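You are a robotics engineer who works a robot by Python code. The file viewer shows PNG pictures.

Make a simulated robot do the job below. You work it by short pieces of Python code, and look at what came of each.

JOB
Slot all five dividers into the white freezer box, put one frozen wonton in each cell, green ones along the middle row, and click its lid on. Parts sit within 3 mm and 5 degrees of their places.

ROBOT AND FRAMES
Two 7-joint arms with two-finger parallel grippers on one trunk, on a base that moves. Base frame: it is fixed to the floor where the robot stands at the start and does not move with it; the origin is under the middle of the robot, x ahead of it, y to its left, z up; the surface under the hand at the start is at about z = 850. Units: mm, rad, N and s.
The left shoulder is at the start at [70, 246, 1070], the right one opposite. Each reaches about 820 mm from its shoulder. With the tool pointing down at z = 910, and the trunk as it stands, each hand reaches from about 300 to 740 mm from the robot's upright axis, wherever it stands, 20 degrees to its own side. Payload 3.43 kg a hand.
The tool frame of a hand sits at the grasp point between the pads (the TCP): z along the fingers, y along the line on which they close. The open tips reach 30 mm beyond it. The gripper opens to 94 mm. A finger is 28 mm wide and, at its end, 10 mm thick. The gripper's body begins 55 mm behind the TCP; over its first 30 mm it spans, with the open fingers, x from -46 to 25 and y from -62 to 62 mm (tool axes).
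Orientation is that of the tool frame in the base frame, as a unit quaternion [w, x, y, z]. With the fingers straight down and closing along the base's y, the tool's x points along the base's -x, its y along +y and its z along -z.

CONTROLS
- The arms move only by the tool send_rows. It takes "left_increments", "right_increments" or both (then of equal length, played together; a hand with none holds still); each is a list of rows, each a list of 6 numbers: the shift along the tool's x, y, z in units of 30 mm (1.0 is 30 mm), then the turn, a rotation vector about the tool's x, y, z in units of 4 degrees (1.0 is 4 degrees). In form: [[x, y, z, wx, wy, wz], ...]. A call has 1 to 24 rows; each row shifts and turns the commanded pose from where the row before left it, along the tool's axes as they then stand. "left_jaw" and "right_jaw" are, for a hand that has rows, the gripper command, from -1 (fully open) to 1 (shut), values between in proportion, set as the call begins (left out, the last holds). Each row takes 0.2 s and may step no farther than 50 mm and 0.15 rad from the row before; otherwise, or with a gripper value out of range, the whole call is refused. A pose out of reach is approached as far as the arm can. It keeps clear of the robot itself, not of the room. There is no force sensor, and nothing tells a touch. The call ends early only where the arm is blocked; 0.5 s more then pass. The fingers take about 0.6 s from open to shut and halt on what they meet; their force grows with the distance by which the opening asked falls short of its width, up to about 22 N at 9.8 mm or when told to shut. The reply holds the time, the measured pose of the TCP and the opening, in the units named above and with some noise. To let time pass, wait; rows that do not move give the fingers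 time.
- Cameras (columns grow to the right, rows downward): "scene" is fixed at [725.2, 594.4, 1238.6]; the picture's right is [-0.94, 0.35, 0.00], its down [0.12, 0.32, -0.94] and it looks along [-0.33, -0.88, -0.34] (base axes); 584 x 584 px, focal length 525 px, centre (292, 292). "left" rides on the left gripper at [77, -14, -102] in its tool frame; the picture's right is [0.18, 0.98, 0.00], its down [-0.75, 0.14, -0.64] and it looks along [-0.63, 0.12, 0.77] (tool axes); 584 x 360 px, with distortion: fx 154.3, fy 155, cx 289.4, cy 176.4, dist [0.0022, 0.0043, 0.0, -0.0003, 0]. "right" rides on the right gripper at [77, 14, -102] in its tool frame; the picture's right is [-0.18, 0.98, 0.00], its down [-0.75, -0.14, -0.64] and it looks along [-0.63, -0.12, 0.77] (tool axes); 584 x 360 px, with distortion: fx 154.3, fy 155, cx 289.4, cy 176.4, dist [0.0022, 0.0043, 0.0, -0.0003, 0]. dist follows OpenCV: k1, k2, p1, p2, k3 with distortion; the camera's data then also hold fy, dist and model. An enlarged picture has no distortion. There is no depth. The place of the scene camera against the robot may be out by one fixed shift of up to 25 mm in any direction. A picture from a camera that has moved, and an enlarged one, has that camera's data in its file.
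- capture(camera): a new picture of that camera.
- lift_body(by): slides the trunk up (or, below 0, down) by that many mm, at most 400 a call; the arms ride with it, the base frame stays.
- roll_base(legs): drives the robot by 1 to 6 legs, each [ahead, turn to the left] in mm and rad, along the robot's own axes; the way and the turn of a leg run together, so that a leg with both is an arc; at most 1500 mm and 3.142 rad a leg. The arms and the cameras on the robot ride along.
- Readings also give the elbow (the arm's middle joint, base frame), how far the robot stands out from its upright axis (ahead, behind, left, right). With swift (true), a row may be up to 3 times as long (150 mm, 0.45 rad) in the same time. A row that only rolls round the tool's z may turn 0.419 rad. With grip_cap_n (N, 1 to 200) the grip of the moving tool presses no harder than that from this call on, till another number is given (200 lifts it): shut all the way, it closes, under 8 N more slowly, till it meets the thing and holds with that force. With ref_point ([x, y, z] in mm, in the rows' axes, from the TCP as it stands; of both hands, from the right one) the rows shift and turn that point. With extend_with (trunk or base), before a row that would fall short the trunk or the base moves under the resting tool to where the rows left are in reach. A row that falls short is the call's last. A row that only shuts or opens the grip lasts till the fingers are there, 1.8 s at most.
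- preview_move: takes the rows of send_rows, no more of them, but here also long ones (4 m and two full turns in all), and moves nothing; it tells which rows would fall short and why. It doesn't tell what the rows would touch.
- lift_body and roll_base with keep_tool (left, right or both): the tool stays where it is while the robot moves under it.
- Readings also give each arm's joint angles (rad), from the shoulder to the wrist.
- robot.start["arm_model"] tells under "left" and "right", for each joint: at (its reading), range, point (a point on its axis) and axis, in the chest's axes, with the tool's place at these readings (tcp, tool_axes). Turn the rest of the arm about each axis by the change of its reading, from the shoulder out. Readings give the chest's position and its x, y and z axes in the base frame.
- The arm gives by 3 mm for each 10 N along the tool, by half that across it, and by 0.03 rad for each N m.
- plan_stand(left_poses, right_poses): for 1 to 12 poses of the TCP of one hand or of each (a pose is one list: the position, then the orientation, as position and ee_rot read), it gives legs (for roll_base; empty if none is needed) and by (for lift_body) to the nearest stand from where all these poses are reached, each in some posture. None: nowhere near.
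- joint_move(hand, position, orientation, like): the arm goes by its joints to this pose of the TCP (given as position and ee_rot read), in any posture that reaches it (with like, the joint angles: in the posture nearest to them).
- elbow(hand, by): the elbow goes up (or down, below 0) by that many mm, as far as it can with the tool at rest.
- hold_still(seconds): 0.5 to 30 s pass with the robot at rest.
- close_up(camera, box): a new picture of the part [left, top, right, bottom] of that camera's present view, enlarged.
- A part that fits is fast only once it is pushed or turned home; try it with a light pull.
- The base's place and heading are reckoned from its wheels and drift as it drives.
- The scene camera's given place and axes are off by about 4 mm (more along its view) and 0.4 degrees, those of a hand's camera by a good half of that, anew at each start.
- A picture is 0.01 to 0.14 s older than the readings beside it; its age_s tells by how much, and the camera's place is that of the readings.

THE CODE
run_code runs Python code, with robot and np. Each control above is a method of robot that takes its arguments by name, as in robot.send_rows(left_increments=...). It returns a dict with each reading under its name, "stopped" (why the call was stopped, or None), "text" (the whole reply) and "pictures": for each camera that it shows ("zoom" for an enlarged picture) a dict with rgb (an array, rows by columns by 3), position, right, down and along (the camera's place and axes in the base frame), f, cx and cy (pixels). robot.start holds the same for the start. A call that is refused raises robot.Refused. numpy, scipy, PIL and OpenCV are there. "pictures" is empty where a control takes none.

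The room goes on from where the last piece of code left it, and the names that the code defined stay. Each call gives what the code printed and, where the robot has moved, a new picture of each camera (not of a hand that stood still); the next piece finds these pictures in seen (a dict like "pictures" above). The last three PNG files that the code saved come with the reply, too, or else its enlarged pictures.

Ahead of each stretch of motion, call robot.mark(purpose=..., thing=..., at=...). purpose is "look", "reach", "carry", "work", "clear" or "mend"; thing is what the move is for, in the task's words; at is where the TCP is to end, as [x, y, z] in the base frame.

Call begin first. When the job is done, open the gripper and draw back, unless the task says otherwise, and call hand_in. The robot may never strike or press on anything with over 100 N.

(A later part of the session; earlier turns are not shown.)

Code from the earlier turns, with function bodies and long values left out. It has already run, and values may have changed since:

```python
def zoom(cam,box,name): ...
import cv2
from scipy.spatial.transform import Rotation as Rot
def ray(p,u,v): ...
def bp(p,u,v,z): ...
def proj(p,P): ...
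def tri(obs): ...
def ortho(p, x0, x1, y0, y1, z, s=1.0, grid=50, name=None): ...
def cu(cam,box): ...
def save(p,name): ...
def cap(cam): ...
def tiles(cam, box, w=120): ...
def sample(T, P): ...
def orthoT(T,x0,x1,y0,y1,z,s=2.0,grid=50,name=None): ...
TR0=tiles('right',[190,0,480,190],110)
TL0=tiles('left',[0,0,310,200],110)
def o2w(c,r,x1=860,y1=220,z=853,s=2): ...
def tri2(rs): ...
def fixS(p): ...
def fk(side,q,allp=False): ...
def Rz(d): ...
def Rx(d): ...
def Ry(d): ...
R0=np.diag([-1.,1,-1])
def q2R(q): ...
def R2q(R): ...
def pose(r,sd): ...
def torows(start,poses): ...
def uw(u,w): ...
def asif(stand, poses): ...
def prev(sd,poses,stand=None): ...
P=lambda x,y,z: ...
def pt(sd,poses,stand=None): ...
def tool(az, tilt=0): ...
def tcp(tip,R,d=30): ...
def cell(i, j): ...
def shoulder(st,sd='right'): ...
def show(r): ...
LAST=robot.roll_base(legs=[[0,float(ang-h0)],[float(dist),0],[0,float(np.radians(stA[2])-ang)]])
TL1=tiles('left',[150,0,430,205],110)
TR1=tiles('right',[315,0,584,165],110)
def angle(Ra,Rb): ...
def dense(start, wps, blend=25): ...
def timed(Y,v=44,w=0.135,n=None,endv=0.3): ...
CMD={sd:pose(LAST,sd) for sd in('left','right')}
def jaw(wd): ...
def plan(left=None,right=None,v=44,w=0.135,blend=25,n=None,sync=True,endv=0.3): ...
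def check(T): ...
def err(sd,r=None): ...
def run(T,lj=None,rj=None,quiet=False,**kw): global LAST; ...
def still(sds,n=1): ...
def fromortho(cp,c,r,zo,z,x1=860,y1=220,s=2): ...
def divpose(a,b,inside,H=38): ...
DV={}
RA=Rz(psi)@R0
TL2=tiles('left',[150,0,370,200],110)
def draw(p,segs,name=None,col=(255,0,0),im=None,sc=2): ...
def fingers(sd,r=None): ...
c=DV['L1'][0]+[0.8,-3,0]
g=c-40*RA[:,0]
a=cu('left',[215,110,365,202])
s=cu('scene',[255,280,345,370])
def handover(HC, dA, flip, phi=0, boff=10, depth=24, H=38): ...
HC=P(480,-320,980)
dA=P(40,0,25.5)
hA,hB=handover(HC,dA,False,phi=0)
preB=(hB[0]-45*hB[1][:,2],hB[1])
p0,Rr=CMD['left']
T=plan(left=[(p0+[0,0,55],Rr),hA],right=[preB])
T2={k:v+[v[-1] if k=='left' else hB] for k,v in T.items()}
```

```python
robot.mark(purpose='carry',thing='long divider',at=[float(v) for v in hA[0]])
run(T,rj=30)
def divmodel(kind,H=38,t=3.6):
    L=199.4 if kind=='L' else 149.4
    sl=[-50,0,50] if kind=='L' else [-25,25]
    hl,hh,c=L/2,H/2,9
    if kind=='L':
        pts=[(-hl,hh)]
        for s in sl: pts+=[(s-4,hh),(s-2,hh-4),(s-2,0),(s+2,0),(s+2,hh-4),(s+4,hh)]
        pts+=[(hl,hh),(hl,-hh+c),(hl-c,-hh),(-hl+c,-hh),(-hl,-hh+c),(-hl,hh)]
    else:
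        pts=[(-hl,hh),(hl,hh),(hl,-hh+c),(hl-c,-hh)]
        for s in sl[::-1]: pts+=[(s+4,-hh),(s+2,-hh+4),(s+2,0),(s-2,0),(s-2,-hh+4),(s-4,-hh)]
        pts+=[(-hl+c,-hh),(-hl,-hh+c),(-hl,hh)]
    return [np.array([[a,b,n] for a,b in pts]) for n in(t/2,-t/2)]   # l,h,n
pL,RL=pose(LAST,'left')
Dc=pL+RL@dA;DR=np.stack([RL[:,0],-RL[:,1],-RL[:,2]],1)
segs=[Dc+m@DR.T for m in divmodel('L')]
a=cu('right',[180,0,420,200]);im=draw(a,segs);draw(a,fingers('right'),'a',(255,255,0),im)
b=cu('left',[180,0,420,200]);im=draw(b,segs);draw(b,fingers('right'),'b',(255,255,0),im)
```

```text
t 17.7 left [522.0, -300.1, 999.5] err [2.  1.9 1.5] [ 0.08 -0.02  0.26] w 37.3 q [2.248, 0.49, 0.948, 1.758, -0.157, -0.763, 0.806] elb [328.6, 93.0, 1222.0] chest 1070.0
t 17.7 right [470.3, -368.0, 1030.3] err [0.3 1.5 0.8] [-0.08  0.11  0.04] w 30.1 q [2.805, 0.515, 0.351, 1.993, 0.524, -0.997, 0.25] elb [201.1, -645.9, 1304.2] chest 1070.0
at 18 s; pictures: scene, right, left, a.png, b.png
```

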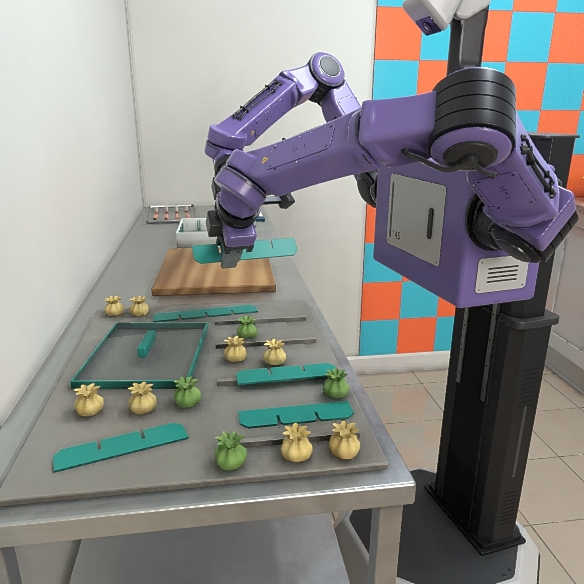

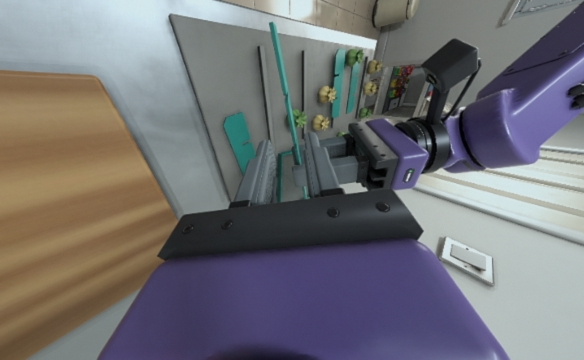

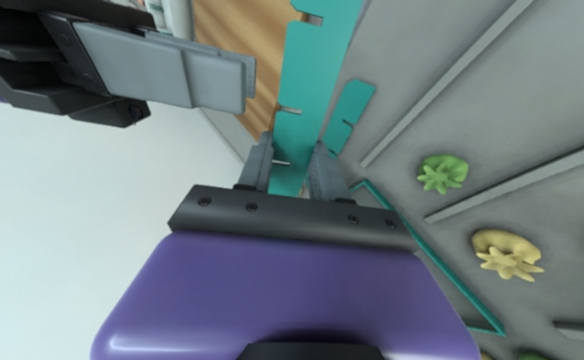

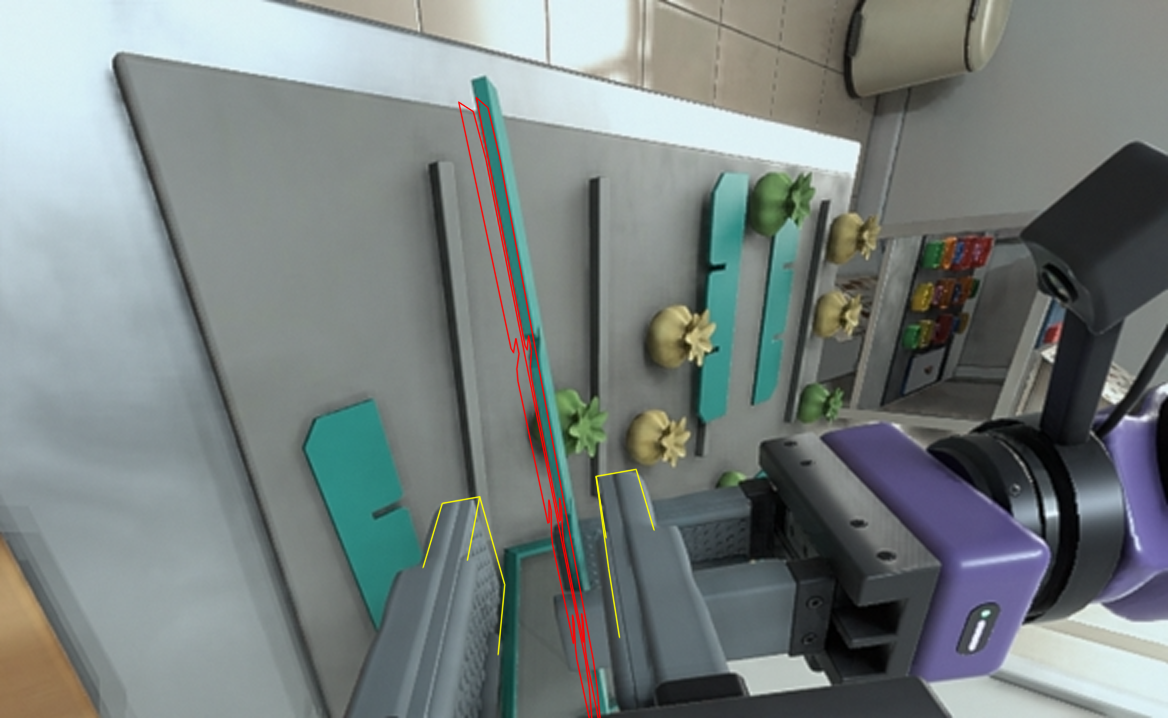

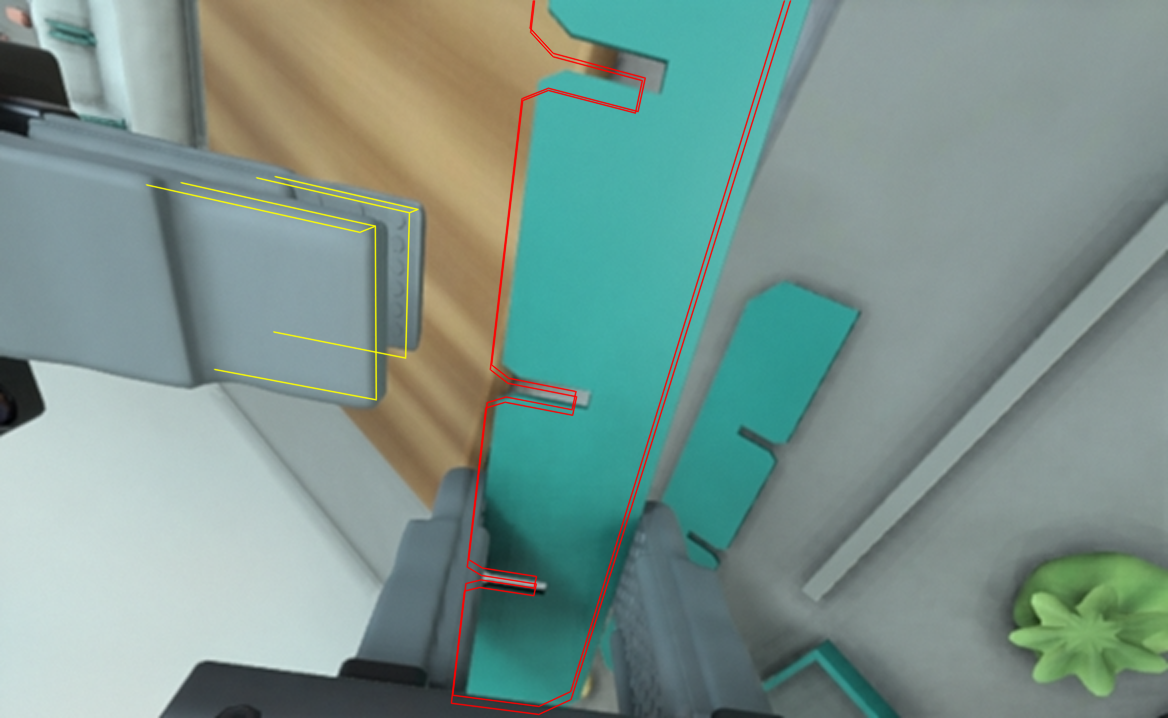

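```python
from scipy.optimize import least_squares
from scipy.ndimage import map_coordinates
def H4(R,p):
    M=np.eye(4);M[:3,:3]=R;M[:3,3]=p;return M
def orth(R):
    u,_,vt=np.linalg.svd(R);return u@vt
def camH(p): return H4(orth(np.stack([p['right'],p['down'],p['along']],1)),p['position'])
def dH(v): return H4(Rot.from_rotvec(np.asarray(v[3:6])/1000).as_matrix(),v[:3])   # mm, mrad
def inv(M): return H4(M[:3,:3].T,-M[:3,:3].T@M[:3,3])
def ap(M,X): return np.asarray(X,float)@M[:3,:3].T+M[:3,3]
def toolH(r,sd):
    p,R=pose(r,sd);return H4(R,p)
for sd in('left','right'):
    for r in(robot.start,LAST):
        M=inv(toolH(r,sd))@camH(r['pictures'][sd]);print(sd,M[:3,3].round(2),M[:3,:3].T.round(4).tolist())
    print(cap(sd)['position'],seen[sd]['position'],LAST['pictures'][sd]['position'])
TR3=tiles('right',[210,0,390,210],110)
TL3=tiles('left',[230,0,390,205],110)
RD3=LAST
print(TR3[0]['position'],TL3[0]['position'])
print(inv(toolH(LAST,'right'))@camH(TR3[0]),inv(toolH(LAST,'left'))@camH(TL3[0]))
```

```text
left [  78.9   -14.7  -101.53] [[0.1837, 0.983, 0.0042], [-0.7536, 0.1436, -0.6415], [-0.6311, 0.1147, 0.7671]]
Traceback (most recent call last):
  File "code21", line 15, in <module>
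    M=inv(toolH(r,sd))@camH(r['pictures'][sd]);print(sd,M[:3,3].round(2),M[:3,:3].T.round(4).tolist())
                            ~~~~~~~~~~~~~^^^^
KeyError: 'left'
at 18 s; pictures: none, as the robot has not moved
```

```python
print(LAST['pictures'].keys(),seen.keys())
for sd in('left','right'):
    M=inv(toolH(robot.start,sd))@camH(robot.start['pictures'][sd]);print(sd,M[:3,3].round(2),M[:3,:3].T.round(4).tolist())
TR3=tiles('right',[210,0,390,210],110)
TL3=tiles('left',[230,0,390,205],110)
RD3=LAST
print(TR3[0]['position'],TL3[0]['position'])
for sd,t in(('left',TL3),('right',TR3)):
    M=inv(toolH(LAST,sd))@camH(t[0]);print(sd,M[:3,3].round(2),M[:3,:3].T.round(4).tolist())
M=inv(H4(q2R([0.002,-0.634,0.774,0.0]),[428.1,-171.7,930.3]))@camH(TL2[0]);print(M[:3,3].round(2),M[:3,:3].T.round(4).tolist())
M=inv(H4(q2R([-0.001, 0.013, 1.0, 0.001]),[476.8, -106.7, 1102.2]))@camH(TL1[0]);print(M[:3,3].round(2),M[:3,:3].T.round(4).tolist())
M=inv(H4(q2R([0.001, 0.013, 1.0, -0.001]),[584.4, -485.2, 1143.2]))@camH(TR1[0]);print(M[:3,3].round(2),M[:3,:3].T.round(4).tolist())
```

```text
dict_keys([]) dict_keys(['scene', 'right', 'left'])
left [  78.9   -14.7  -101.53] [[0.1837, 0.983, 0.0042], [-0.7536, 0.1436, -0.6415], [-0.6311, 0.1147, 0.7671]]
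right [  77.1   14.9 -100. ] [[-0.1844, 0.9828, 0.0016], [-0.7534, -0.1403, -0.6425], [-0.6312, -0.1197, 0.7663]]
[ 394.6 -431.1 1112.9] [ 442.9 -237.9 1081.3]
left [  78.8   -13.49 -102.11] [[0.1844, 0.9828, 0.0022], [-0.754, 0.1429, -0.6411], [-0.6304, 0.1166, 0.7674]]
right [  75.9    13.59 -102.9 ] [[-0.1841, 0.9829, -0.001], [-0.7521, -0.1416, -0.6436], [-0.6328, -0.1178, 0.7653]]
[  76.06  -12.54 -102.  ] [[0.1812, 0.9834, 0.0012], [-0.7537, 0.1396, -0.6422], [-0.6318, 0.1155, 0.7665]]
[  77.26  -14.01 -102.37] [[0.1846, 0.9828, 0.0034], [-0.7515, 0.1434, -0.6439], [-0.6333, 0.1163, 0.7651]]
[  75.49   13.93 -102.68] [[-0.1833, 0.9831, -0.0013], [-0.7548, -0.1416, -0.6405], [-0.6298, -0.1164, 0.768]]
at 18 s; pictures: 149_zoom.png, 150_zoom.png, 151_zoom.png
```

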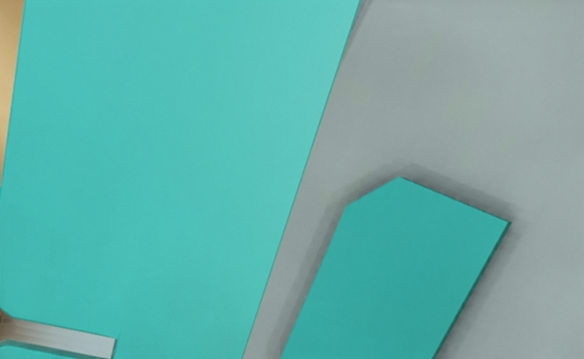

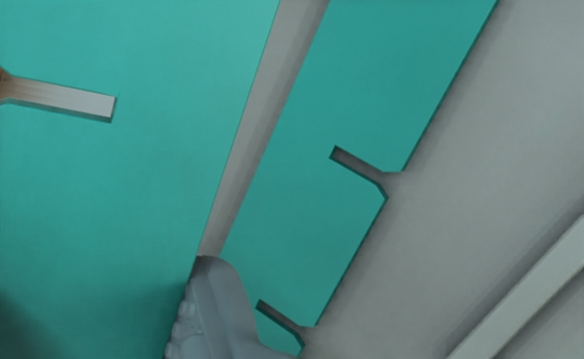

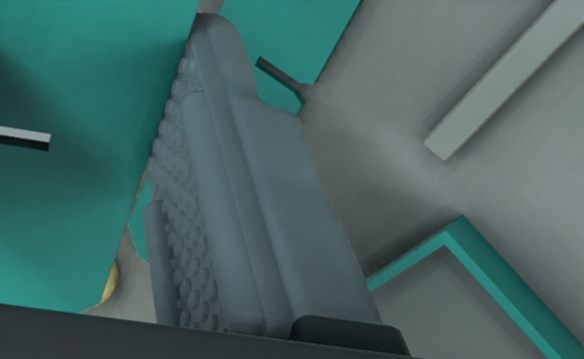

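```python
MN={'left':H4(orth(np.array([[0.1837,0.9829,0.0],[-0.7534,0.1415,-0.6423],[-0.6313,0.1170,0.7666]]).T),[77,-14,-102]),
    'right':H4(orth(np.array([[-0.1837,0.9829,0.0],[-0.7534,-0.1415,-0.6423],[-0.6313,-0.1170,0.7666]]).T),[77,14,-102])}
def mkview(T,hand,frame=1):
    for p in T:
        if 'teal' not in p:
            f=p['rgb'].astype(np.float32);p['teal']=cv2.GaussianBlur((f[:,:,1]+f[:,:,2])/2-f[:,:,0],(0,0),0.7)/(cv2.GaussianBlur(f.mean(2),(0,0),0.7)*0.5+60)
    return dict(T=T,hand=hand,frame=frame,C=camH(T[0]),e=np.zeros(6))
def sampn(V,xy,key='teal'):
    # xy: (N,K,2) normalised profiles, each from a single tile
    out=np.full(xy.shape[:2],np.nan);best=np.full(len(xy),0.5)
    for p in V['T']:
        u=xy[...,0]*p['f']+p['cx']-.5;v=xy[...,1]*p['f']+p['cy']-.5;Hh,Ww=p[key].shape
        m=np.minimum(np.minimum(u,Ww-1-u),np.minimum(v,Hh-1-v)).min(1)
        k=m>best
        if k.any():
            out[k]=map_coordinates(p[key],[v[k].ravel(),u[k].ravel()],order=1).reshape(-1,xy.shape[1]);best[k]=m[k]
    return out
SH=dict(LL=199.4,LS=149.4,H=38.,t=3.6,pitch=50.,sw=4.,sd=19.)
def divpoly(kind,S):
    hl=(S['LL'] if kind=='L' else S['LS'])/2;hh=S['H']/2;c=9;w=S['sw']/2;pt_=S['pitch'];b=hh-S['sd']
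    # edges (a,b,tag), clockwise seen from +n, outward normal to the left of a->b
    E=[]
    if kind=='L':
        sl=[-pt_,0,pt_];x=-hl
        for s in sl:
            E+=[((x,hh),(s-5,hh),0),((s-w,hh-5),(s-w,b),1),((s-w,b),(s+w,b),1),((s+w,b),(s+w,hh-5),1)];x=s+5
        E+=[((x,hh),(hl,hh),0),((hl,hh),(hl,-hh+c+2),0),((hl-c-2,-hh),(-hl+c+2,-hh),0),((-hl,-hh+c+2),(-hl,hh),0)]
    else:
        E+=[((-hl,hh),(hl,hh),0),((hl,hh),(hl,-hh+c+2),0)];x=hl-c-2
        for s in (pt_/2,-pt_/2):
            E+=[((x,-hh),(s+5,-hh),0),((s+w,-hh+5),(s+w,-b),1),((s+w,-b),(s-w,-b),1),((s-w,-b),(s-w,-hh+5),1)];x=s-5
        E+=[((x,-hh),(-hl+c+2,-hh),0),((-hl,-hh+c+2),(-hl,hh),0)]
    return np.array([e[0] for e in E],float),np.array([e[1] for e in E],float),np.array([e[2] for e in E])
def divpts(kind,S,ei,s,sg):
    A,B,_=divpoly(kind,S);q=A[ei]+(B[ei]-A[ei])*s[:,None]
    return np.c_[q,sg*S['t']/2]
def findedges(V,Xc,Tc,Oc,rng,key='teal',thr=0.28):
    # Xc points, Tc tangents, Oc outward directions (camera frame); rng search range in mm
    n0=Xc[:,:2]/Xc[:,2:];t=(Xc+Tc)[:,:2]/(Xc+Tc)[:,2:]-n0;o=(Xc+Oc)[:,:2]/(Xc+Oc)[:,2:]-n0
    t/=np.linalg.norm(t,axis=1)[:,None]+1e-12;nn=np.c_[-t[:,1],t[:,0]];nn*=np.sign((nn*o).sum(1))[:,None]
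    K=41;half=rng/Xc[:,2]+3/800;ss=np.linspace(-1,1,K)[None]*half[:,None]
    pr=sampn(V,n0[:,None]+ss[...,None]*nn[:,None],key)
    ok=np.zeros(len(Xc),bool);d=np.zeros(len(Xc))
    for i in np.where(np.isfinite(pr).all(1)&(Xc[:,2]>20))[0]:
        f=pr[i];gr=-np.gradient(f);j=int(np.argmax(gr[2:-2]))+2;kk=max(2,int(round(3/800/(ss[i,1]-ss[i,0]))))
        a,b=max(0,j-kk),min(K-1,j+kk);hi,lo=f[a],f[b]
        if hi-lo<thr or hi<0.4 or lo>0.36: continue
        wv=np.clip(gr[a:b+1],0,None)**2;d[i]=(wv*ss[i,a:b+1]).sum()/wv.sum();ok[i]=True
    return ok,n0+d[:,None]*nn,nn
def divobs(V,Mco,kind,S,rng,slots,step=3.):
    A,B,tag=divpoly(kind,S);ei=[];s=[]
    for i in range(len(A)):
        if tag[i] and not slots: continue
        Ln=np.linalg.norm(B[i]-A[i]);n=max(1,int(Ln/step));m=min(0.5,1.5/Ln)
        ei+=[i]*n;s+=list(np.linspace(m,1-m,n)) if n>1 else [0.5]
    ei=np.array(ei);s=np.array(s);t=(B-A)[ei];t/=np.linalg.norm(t,axis=1)[:,None];o=np.c_[-t[:,1],t[:,0]]
    cam=inv(Mco)[:3,3];X0=divpts(kind,S,ei,s,np.zeros(len(s)))
    facing=((cam-X0)[:,:2]*o).sum(1)>0
    sg=np.where(facing,-1,1)*np.sign(cam[2])
    X=divpts(kind,S,ei,s,sg)
    Od=np.c_[o,sg*0.5]
    ok,m,nn=findedges(V,ap(Mco,X),np.c_[t,0*s]@Mco[:3,:3].T,Od@Mco[:3,:3].T,rng)
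    return dict(kind=kind,ei=ei[ok],s=s[ok],sg=sg[ok],m=m[ok],nn=nn[ok])
def divres(o,Mco,S):
    Xc=ap(Mco,divpts(o['kind'],S,o['ei'],o['s'],o['sg']))
    return ((Xc[:,:2]/Xc[:,2:]-o['m'])*o['nn']).sum(1)*800
def flatH(c,h):
    h=np.array([h[0],h[1],0]);h/=np.linalg.norm(h);n=np.array([0,0,1.]);return H4(np.stack([np.cross(h,n),h,n],1),c)
VW={'R0':mkview(TR0,'right',0),'L0':mkview(TL0,'left',0),'R1':mkview(TR1,'right'),'L1':mkview(TL1,'left'),'L2':mkview(TL2,'left'),'R3':mkview(TR3,'right'),'L3':mkview(TL3,'left')}
OB={k:flatH(v[0]+[0,-2,1.5],v[1]) for k,v in DV.items()}
DM={'left':np.array([-3.,0,0,0,0,0]),'right':np.zeros(6)}
FR={0:np.array([-8,6,0,0,0,0.]),1:np.zeros(6)}
def camW(V): return dH(FR[V['frame']])@V['C']@dH(DM[V['hand']])@dH(V['e'])
def drawv(V,segs,name=None,sc=400,lim=None):
    # rectified picture of the view with world segments
    Ci=inv(camW(V))
    if lim is None:
        xs=[[-p['cx']/p['f'],(584-p['cx'])/p['f'],-p['cy']/p['f'],(p['rgb'].shape[0]-p['cy'])/p['f']] for p in V['T']];xs=np.array(xs)
        lim=[xs[:,0].min(),xs[:,1].max(),xs[:,2].min(),xs[:,3].max()]
    sc=min(sc,1400/(lim[1]-lim[0]),1400/(lim[3]-lim[2]))
    gx,gy=np.meshgrid(lim[0]+(np.arange(int((lim[1]-lim[0])*sc))+.5)/sc,lim[2]+(np.arange(int((lim[3]-lim[2])*sc))+.5)/sc)
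    im=np.ascontiguousarray(sample(V['T'],ap(V['C'],np.stack([gx,gy,np.ones_like(gx)],-1)*300)).clip(0,255).astype(np.uint8))
    for s in segs:
        Xc=ap(Ci,s)
        if (Xc[:,2]<10).any(): continue
        uv=(Xc[:,:2]/Xc[:,2:]-[lim[0],lim[2]])*sc-.5
        if np.abs(uv).max()<8000: cv2.polylines(im,[(uv*16).round().astype(np.int32)],False,(255,0,0),1,cv2.LINE_AA,4)
    if name: save(im,name)
    return lim,sc
PAIRS=[(v,o) for v in('R0','L0','R1','L1','L2') for o in OB]+[('R3',o) for o in('L2','S1','S2')]+[('L3','L2')]
def BA(rng,slots,sigp=0.6,sigr=1.2):
    obs=[(v,o,divobs(VW[v],inv(camW(VW[v]))@OB[o],o[0],SH,rng,slots)) for v,o in PAIRS]
    obs=[x for x in obs if len(x[2]['s'])>8]
    ok=list(OB);vk=list(VW);sk=list(SH)
    x0=np.r_[DM['left'],DM['right'],FR[0][[0,1,5]],[SH[k] for k in sk],np.zeros(4*len(ok)),np.concatenate([VW[v]['e'] for v in vk])]
    OB0=dict(OB)
    def setx(x):
        DM['left']=x[:6];DM['right']=x[6:12];FR[0]=np.array([x[12],x[13],0,0,0,x[14]]);i=15
        for k in sk: SH[k]=x[i];i+=1
        for k in ok: OB[k]=OB0[k]@dH([x[i],x[i+1],x[i+2],0,0,x[i+3]]);i+=4
        for v in vk: VW[v]['e']=x[i:i+6];i+=6
    def f(x):
        setx(x);Ci={v:inv(camW(VW[v])) for v in vk};r=[]
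        for v,o,ob in obs:
            e=divres(ob,Ci[v]@OB[o],SH);r.append(np.sign(e)*np.sqrt(np.log1p((e/0.7)**2))*0.7)
        r+=[DM[h]/[2.5,2.5,2.5,4,4,4] for h in DM]+[VW[v]['e']/([sigp]*3+[sigr]*3) for v in vk]
        zs=np.array([OB[k][2,3] for k in('L2','S2','S3')]);r.append((zs-zs.mean())/0.05);r.append([(OB['L1'][2,3]-OB['S1'][2,3])/0.2])
        r.append([(SH['H']-38)/0.5,(SH['t']-3.6)/1,(SH['sw']-4)/1,(SH['sd']-19)/1,(SH['pitch']-50)/1])
        return np.concatenate(r)
    sol=least_squares(f,x0,max_nfev=25);setx(sol.x)
    return obs
for rng,sl in((6,False),(3,False),(1.2,True),(0.8,True)):
    obs=BA(rng,sl)
print({k:v.round(2) for k,v in DM.items()},FR[0].round(2),{k:round(v,2) for k,v in SH.items()})
for k in OB: print(k,OB[k][:3,3].round(1),np.degrees(np.arctan2(OB[k][1,1],OB[k][0,1])).round(2))
for v in VW: print(v,VW[v]['e'].round(2))
print([(v,o,len(ob['s']),np.median(np.abs(divres(ob,inv(camW(VW[v]))@OB[o],SH))).round(2)) for v,o,ob in obs])
def divsegs(M,kind):
    A,B,_=divpoly(kind,SH);return [ap(M,[[*a,n],[*b,n]]) for a,b in zip(A,B) for n in(SH['t']/2,-SH['t']/2)]
drawv(VW['L1'],sum([divsegs(OB[k],k[0]) for k in OB],[]),'a',800)
```

```text
{'left': array([-1.81,  0.62, -0.02, -0.09, -0.28, -1.2 ]), 'right': array([ 0.16, -0.81,  2.16, -2.61, -2.65,  2.62])} [-9.25  1.02  0.    0.    0.    4.78] {'LL': np.float64(198.86), 'LS': np.float64(149.01), 'H': np.float64(38.08), 't': np.float64(1.42), 'pitch': np.float64(49.91), 'sw': np.float64(3.4), 'sd': np.float64(19.35)}
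L1 [ 419.5 -216.8  868.9] -11.49
L2 [ 559.6 -336.5  860.8] 85.74
S1 [497.2 -40.3 868.9] 81.11
S2 [518.4  55.3 860.8] -99.75
S3 [734.5  47.4 860.8] 95.13
R0 [-0.13  0.12 -0.52 -0.17  1.49  0.63]
L0 [ 0.03  0.63 -0.33 -0.08  0.64  0.64]
R1 [ 0.58 -0.08  0.4   0.4  -0.56  0.13]
L1 [ 0.17 -0.57 -0.12  0.33 -0.5  -0.  ]
L2 [-0.03  0.26 -0.1  -0.58  0.55 -1.12]
R3 [-0.44 -0.09  0.24 -0.47 -1.17 -0.53]
L3 [-0.27 -0.28  0.54  0.33 -0.72  0.37]
[('R0', 'L1', 96, np.float64(0.14)), ('R0', 'L2', 157, np.float64(0.06)), ('R0', 'S1', 96, np.float64(0.24)), ('R0', 'S2', 97, np.float64(0.13)), ('R0', 'S3', 94, np.float64(0.18)), ('L0', 'L1', 103, np.float64(0.18)), ('L0', 'L2', 135, np.float64(0.28)), ('L0', 'S1', 117, np.float64(0.16)), ('L0', 'S2', 70, np.float64(0.07)), ('L0', 'S3', 24, np.float64(0.11)), ('R1', 'L2', 137, np.float64(0.14)), ('R1', 'S1', 15, np.float64(0.07)), ('R1', 'S3', 112, np.float64(0.13)), ('L1', 'L1', 156, np.float64(0.23)), ('L1', 'L2', 150, np.float64(0.08)), ('L1', 'S1', 120, np.float64(0.12)), ('L1', 'S2', 104, np.float64(0.1)), ('L1', 'S3', 69, np.float64(0.13)), ('L2', 'L1', 121, np.float64(0.19)), ('R3', 'L2', 74, np.float64(0.14)), ('R3', 'S1', 81, np.float64(0.1)), ('R3', 'S2', 88, np.float64(0.22)), ('L3', 'L2', 88, np.float64(0.09))]
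at 18 s; pictures: a.png
```

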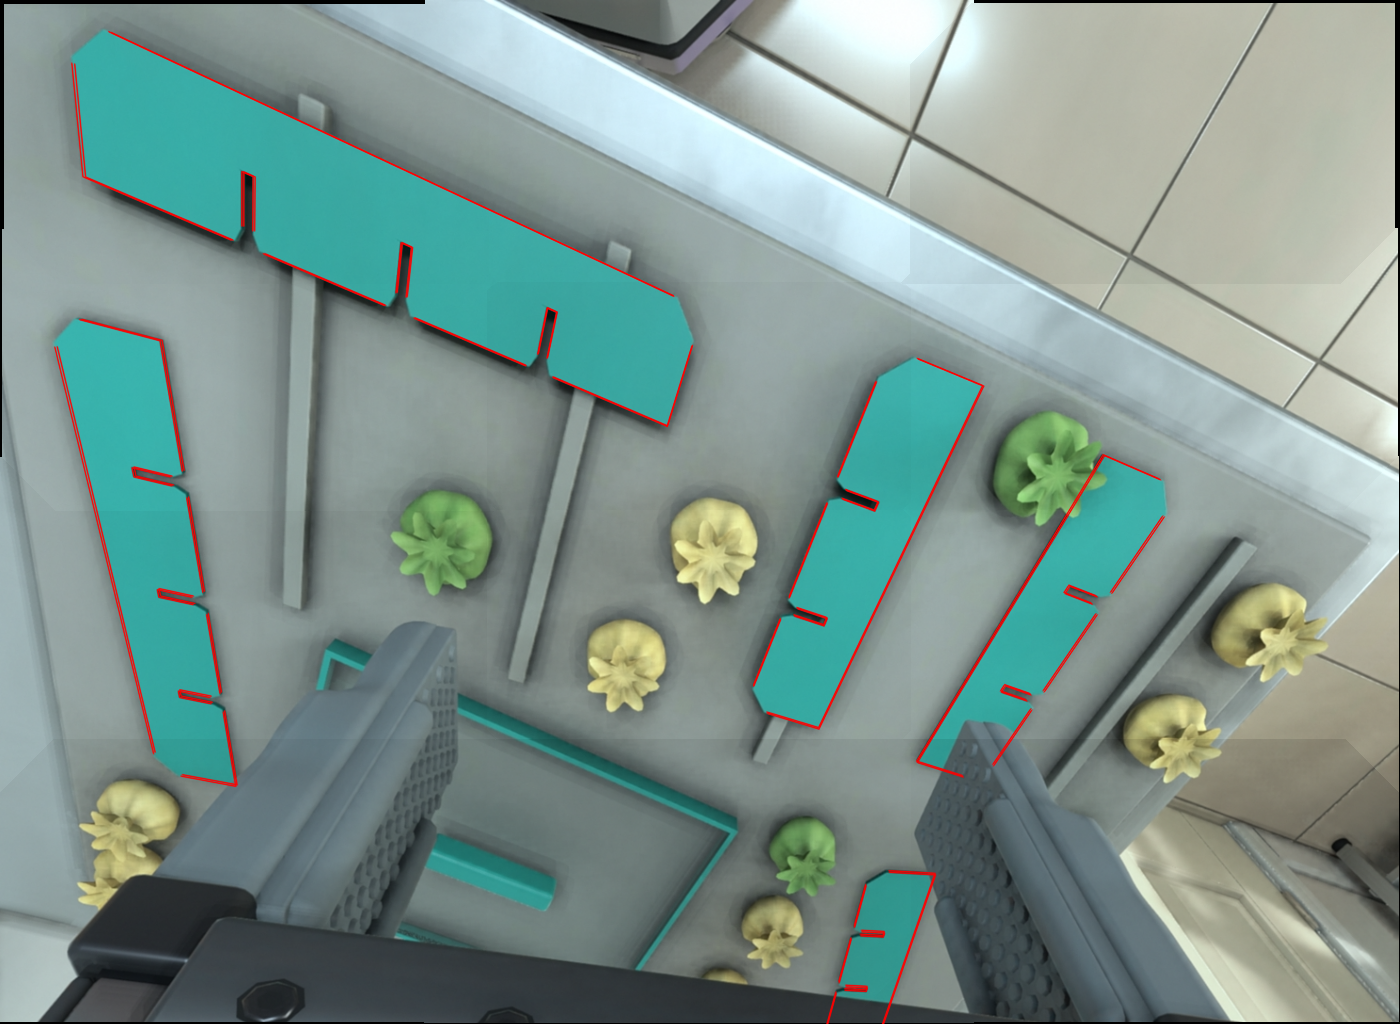

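```python
SH.update(LL=199.,LS=149.,H=38.,pitch=50.,sw=3.5,sd=19.35,t=2.6)
def toolW(V): return dH(FR[V['frame']])@V['C']@dH(DM[V['hand']])@dH(V['e'])@inv(dH(DM[V['hand']]))@inv(MN[V['hand']])
def fitdiv(views,M,kind,sig=(5,5,5,30,30,30),rngs=((5,False),(2.5,False),(1.2,True),(0.8,True))):
    M0=M.copy();x=np.zeros(6)
    for rng,sl in rngs:
        obs=[(V,divobs(V,inv(camW(V))@M0@dH(x),kind,SH,rng,sl,2.)) for V in views]
        def f(x):
            r=[divres(o,inv(camW(V))@M0@dH(x),SH) for V,o in obs]
            r=[np.sign(e)*np.sqrt(np.log1p((e/1.0)**2)) for e in r]
            return np.concatenate(r+[x/np.array(sig)])
        x=least_squares(f,x).x
    print('fit',[(len(o['s']),np.median(np.abs(divres(o,inv(camW(V))@M0@dH(x),SH))).round(2)) for V,o in obs])
    return M0@dH(x)
def desc(M): return M[:3,3].round(1).tolist(),M[:3,:3].T.round(3).tolist()
TA=toolW(VW['L3']);TB=toolW(VW['R3'])
Mi=TA@H4(np.diag([1.,-1,-1]),[41,0,22.5])
Md=fitdiv([VW['L3'],VW['R3']],Mi,'L')
print('in A',desc(inv(TA)@Md));print('in B',desc(inv(TB)@Md))
for sd,Tt in(('left',TA),('right',TB)):
    print(sd,'cam-derived - cmd',(Tt[:3,3]-CMD[sd][0]).round(1),np.degrees(Rot.from_matrix(Tt[:3,:3]@CMD[sd][1].T).as_rotvec()).round(2))
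drawv(VW['R3'],divsegs(Md,'L'),'a',800);drawv(VW['L3'],divsegs(Md,'L'),'b',700)
```

```text
fit [(135, np.float64(0.2)), (167, np.float64(0.17))]
in A ([39.8, 0.1, 22.2], [[1.0, 0.003, 0.004], [0.003, -1.0, 0.013], [0.004, -0.013, -1.0]])
in B ([-8.9, 4.6, 70.6], [[1.0, -0.007, -0.001], [-0.001, -0.015, -1.0], [0.007, 1.0, -0.015]])
left cam-derived - cmd [0.3 1.5 1. ] [-0.05  0.04  0.2 ]
right cam-derived - cmd [1.6 0.2 0.7] [-0.15  0.05 -0.08]
at 18 s; pictures: a.png, b.png
```

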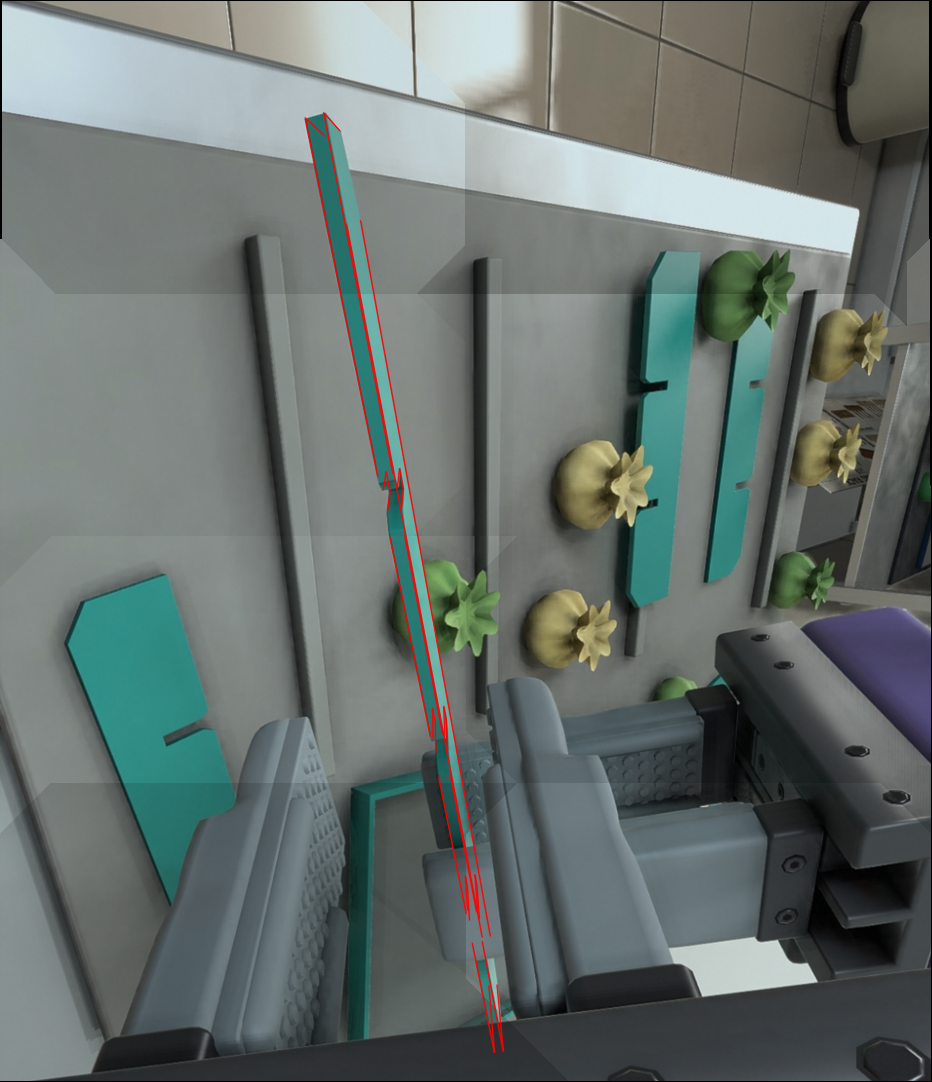

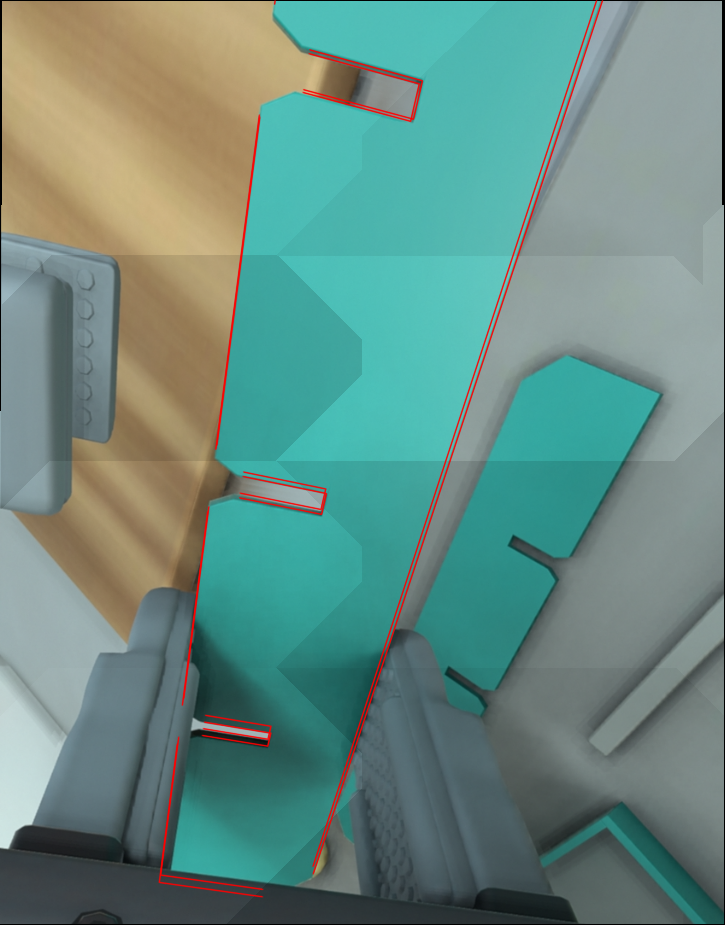

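```python
RDB=np.array([[1,0,0],[0,0,-1],[0,1,0.]]).T   # divider axes l,h,n in the right tool frame
def cmdH(sd): return H4(CMD[sd][1],CMD[sd][0])
def HP(M): return M[:3,3].copy(),M[:3,:3].copy()
want=H4(RDB,[-10,0,27])
rel=inv(TB)@Md@inv(want);print(desc(rel))
tg=HP(cmdH('right')@rel)
robot.mark(purpose='reach',thing='long divider',at=[float(v) for v in tg[0]])
p0,Rr=CMD['right']
run(plan(right=[(p0+Rr@[0,rel[1,3],14],tg[1]),tg],v=22,blend=8))
run(still(['right']),rj=0)
a=cu('right',[200,0,400,200]);save(a,'a')
```

```text
([1.1, 4.1, 43.6], [[1.0, -0.007, -0.001], [0.007, 1.0, -0.015], [0.001, 0.015, 1.0]])
t 18.9 right [470.0, -333.5, 1003.7] err [1.1 2.3 2.2] [-0.07  0.04  0.2 ] w 30.1 q [2.705, 0.476, 0.424, 2.012, 0.525, -0.862, 0.173] elb [223.6, -635.3, 1295.9] chest 1070.0
t 19.4 right [469.9, -333.4, 1003.4] err [1.  2.4 1.9] [-0.22 -0.    0.31] w 2.4 q [2.705, 0.475, 0.424, 2.012, 0.525, -0.862, 0.173] elb [222.6, -632.7, 1297.9] chest 1070.0
at 19 s; pictures: scene, right, a.png
```

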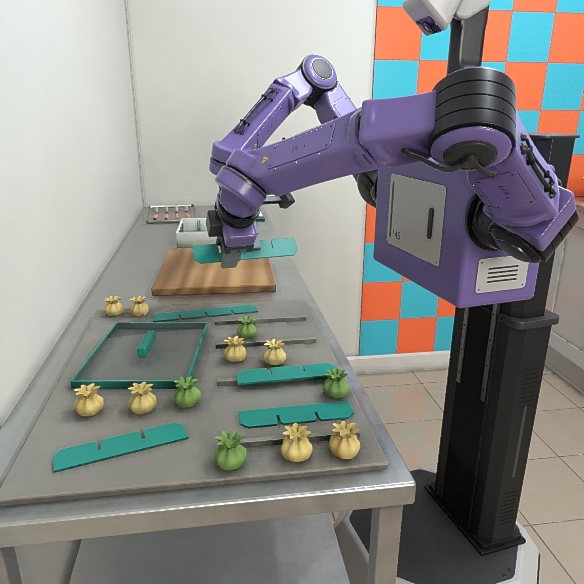

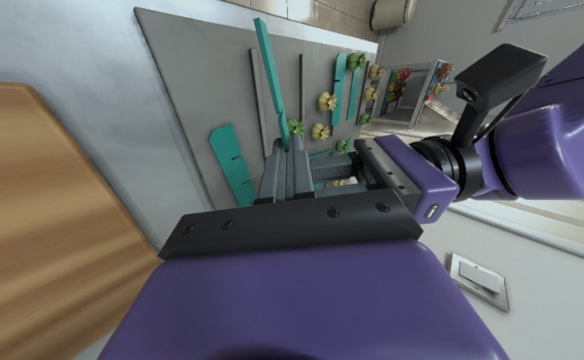

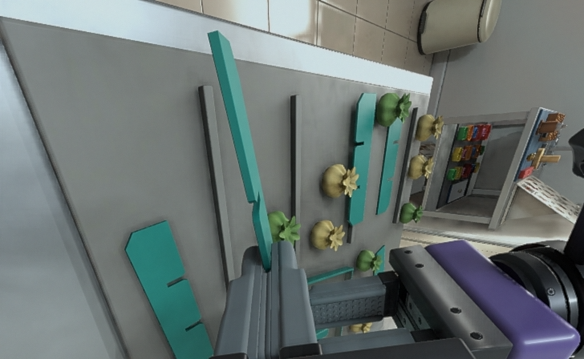

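```python
robot.mark(purpose='clear',thing='long divider',at=[float(v) for v in CMD['left'][0]])
run(still(['left']),lj=54)
def view(hand,box,w=110): return mkview(tiles(hand,box,w),hand)
VW['R4']=view('right',[205,0,330,170]);VW['L4']=view('left',[250,0,365,200])
TB=toolW(VW['R4'])
Md=fitdiv([VW['L4'],VW['R4']],TB@want,'L');print('in B',desc(inv(TB)@Md))
Md1=fitdiv([VW['R4']],TB@want,'L');print('in B, own camera',desc(inv(TB)@Md1))
drawv(VW['R4'],divsegs(Md,'L'),'a',800);drawv(VW['L4'],divsegs(Md,'L'),'b',700)
```

```text
t 20.0 left [521.9, -300.1, 999.5] err [1.9 1.9 1.5] [-0.18 -0.49  0.33] w 54.2 q [2.251, 0.49, 0.946, 1.761, -0.162, -0.754, 0.803] elb [322.7, 95.4, 1226.4] chest 1070.0
fit [(142, np.float64(0.36)), (86, np.float64(0.61))]
in B ([-10.5, -0.5, 26.3], [[1.0, 0.006, -0.001], [-0.001, -0.004, -1.0], [-0.006, 1.0, -0.004]])
fit [(86, np.float64(0.1))]
in B, own camera ([-10.3, -0.1, 26.4], [[1.0, -0.001, 0.007], [0.007, -0.005, -1.0], [0.001, 1.0, -0.005]])
at 20 s; pictures: scene, left, a.png, b.png
```

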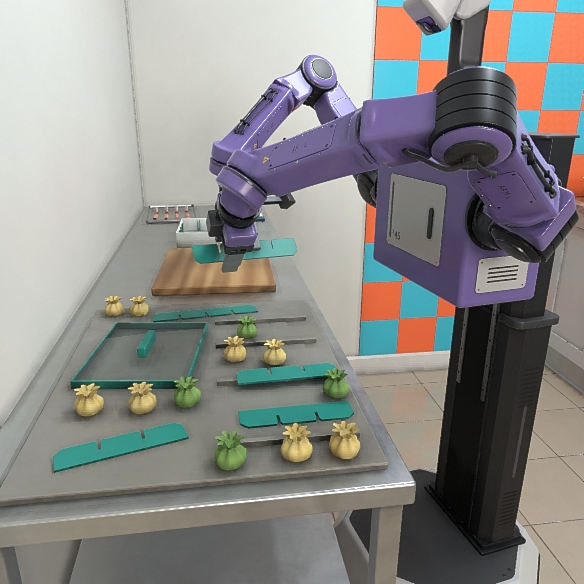

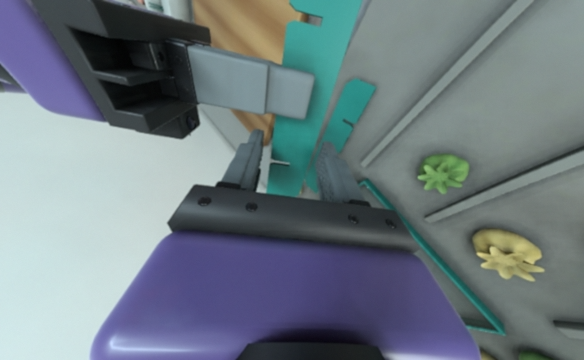

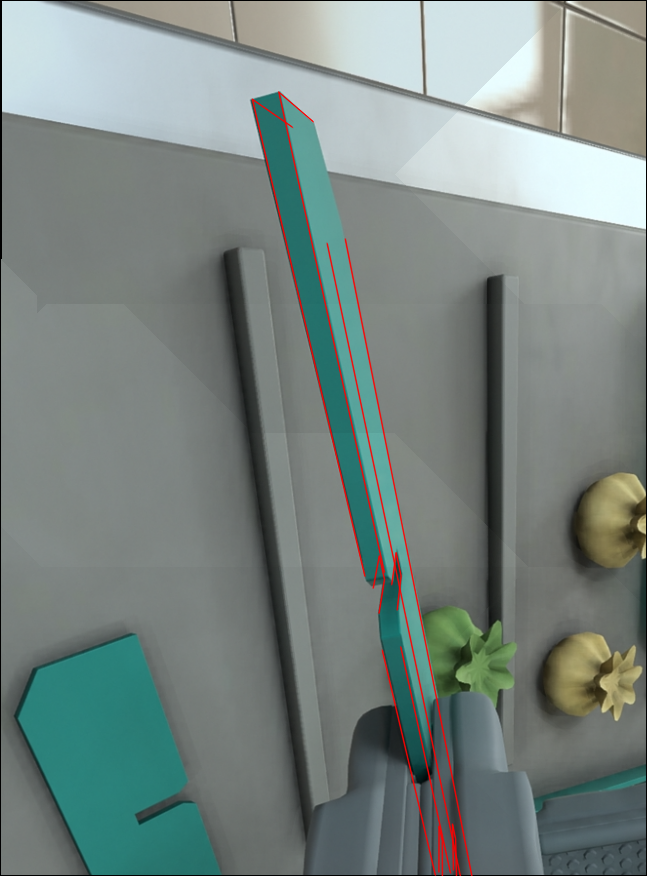

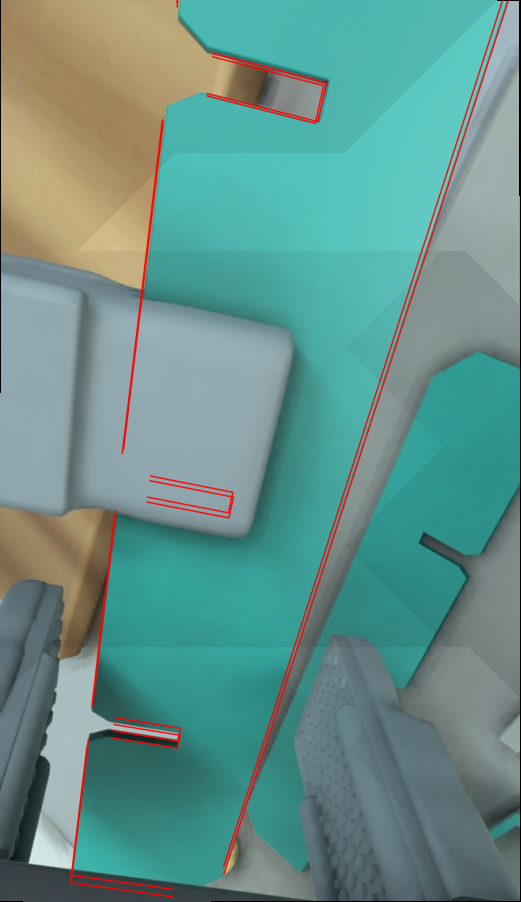

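```python
INH=H4(RDB,[-10.3,0,26.4])
def lowest(traj,pts):
    return [int(min(ap(H4(R,p),pts)[:,2])) for p,R in traj]
def corners(M,kind):
    hl=99.5 if kind=='L' else 74.5
    return ap(M,[[a,b,0] for a in(-hl,hl) for b in(-19,19)])
def delay(T,sd,k):
    o={}
    for s,t in T.items(): o[s]=([CMD[s]]*k+t) if s==sd else t
    N=max(len(t) for t in o.values())
    return {s:t+[t[-1]]*(N-len(t)) for s,t in o.items()}
BOX=H4(Rz(-13),[435,-972,897.])   # x: depth (3 rows), y: along the long side, origin at rim centre
def slotH(kind,k,ztop=-5):
    # divider pose in the box frame; l axis points to the camera side
    if kind=='L': return H4(Rz(-90)@R0@RDB,[k*25,0,ztop-19])
    return H4(R0@RDB,[0,k*50,ztop-19])
hov=HP(H4(np.eye(3),[0,0,70])@BOX@slotH('L',1)@inv(INH))
def pickpose(name,psi0,off):
    M=OB[name];a=np.degrees(np.arctan2(M[1,1],M[0,1]))-90
    psi=a+180*round((psi0-a)/180);R=Rz(psi)@R0
    g=M[:3,3]-off*R[:,0]
    return g,R,psi
g,RA,psi=pickpose('L2',0,-42);print(g,psi,hov[0])
pl,Rl=CMD['left'];pr,Rr=CMD['right']
TL_=plan(left=[(pl-45*Rl[:,2],Rl),(P(g[0],g[1]+40,1010),Rx(-15)@RA),(P(g[0],g[1],935),RA)],v=22,w=0.08)['left']
TR_=plan(right=[(pr+[0,-150,25],Rz(-15)@Rx(20)@R0),hov])['right']
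T=delay({'left':TL_,'right':TR_},'right',3)
print(check(T),lowest(T['right'],corners(INH,'L')))
print([(int(np.linalg.norm(a[0]-b[0]))) for a,b in zip(T['left'],T['right'])])
```

```text
[ 517.73786962 -333.38376152  860.75764668] -4.25941184323392 [ 461.67624748 -967.58776469  969.4       ]
(20, 'every row is in reach') [969, 969, 969, 971, 972, 976, 980, 979, 972, 965, 958, 952, 947, 942, 937, 933, 930, 927, 925, 924]
[65, 76, 84, 96, 122, 154, 187, 226, 261, 294, 326, 358, 393, 429, 469, 509, 549, 589, 619, 637]
at 20 s; pictures: scene
```

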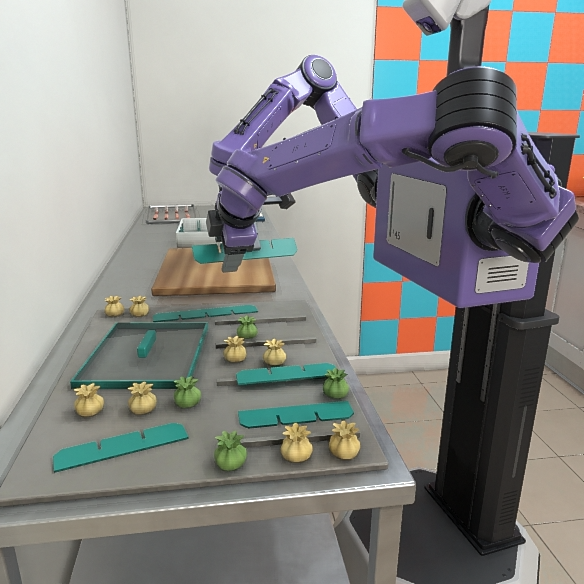

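```python
robot.mark(purpose='carry',thing='long divider',at=[float(v) for v in hov[0]])
run(T)
VW['R5']=view('right',[150,0,450,215])
VW['L5']=view('left',[230,0,380,205])
print(drawv(VW['R5'],[],'a',700))
s=cu('scene',[160,170,260,270]);save(s,'b')
```

```text
t 24.5 left [518.8, -332.1, 935.6] err [1.1 1.3 0.6] [-0.23 -0.11  0.13] w 54.2 q [2.339, -0.166, 0.771, 1.365, -0.12, -1.307, 1.225] elb [323.6, -88.7, 1251.8] chest 1070.3
t 24.5 right [463.2, -966.1, 970.3] err [1.5 1.5 0.9] [0.41 0.03 0.34] w 2.4 q [2.339, 1.204, 0.651, 0.813, -0.609, -1.974, 1.913] elb [189.4, -773.4, 1135.8] chest 1070.3
([np.float64(-0.8985929160601649), np.float64(1.03458701173056), np.float64(-1.134201241026889), np.float64(0.25198291641244663)], 700)
at 25 s; pictures: scene, right, left, a.png, b.png
```

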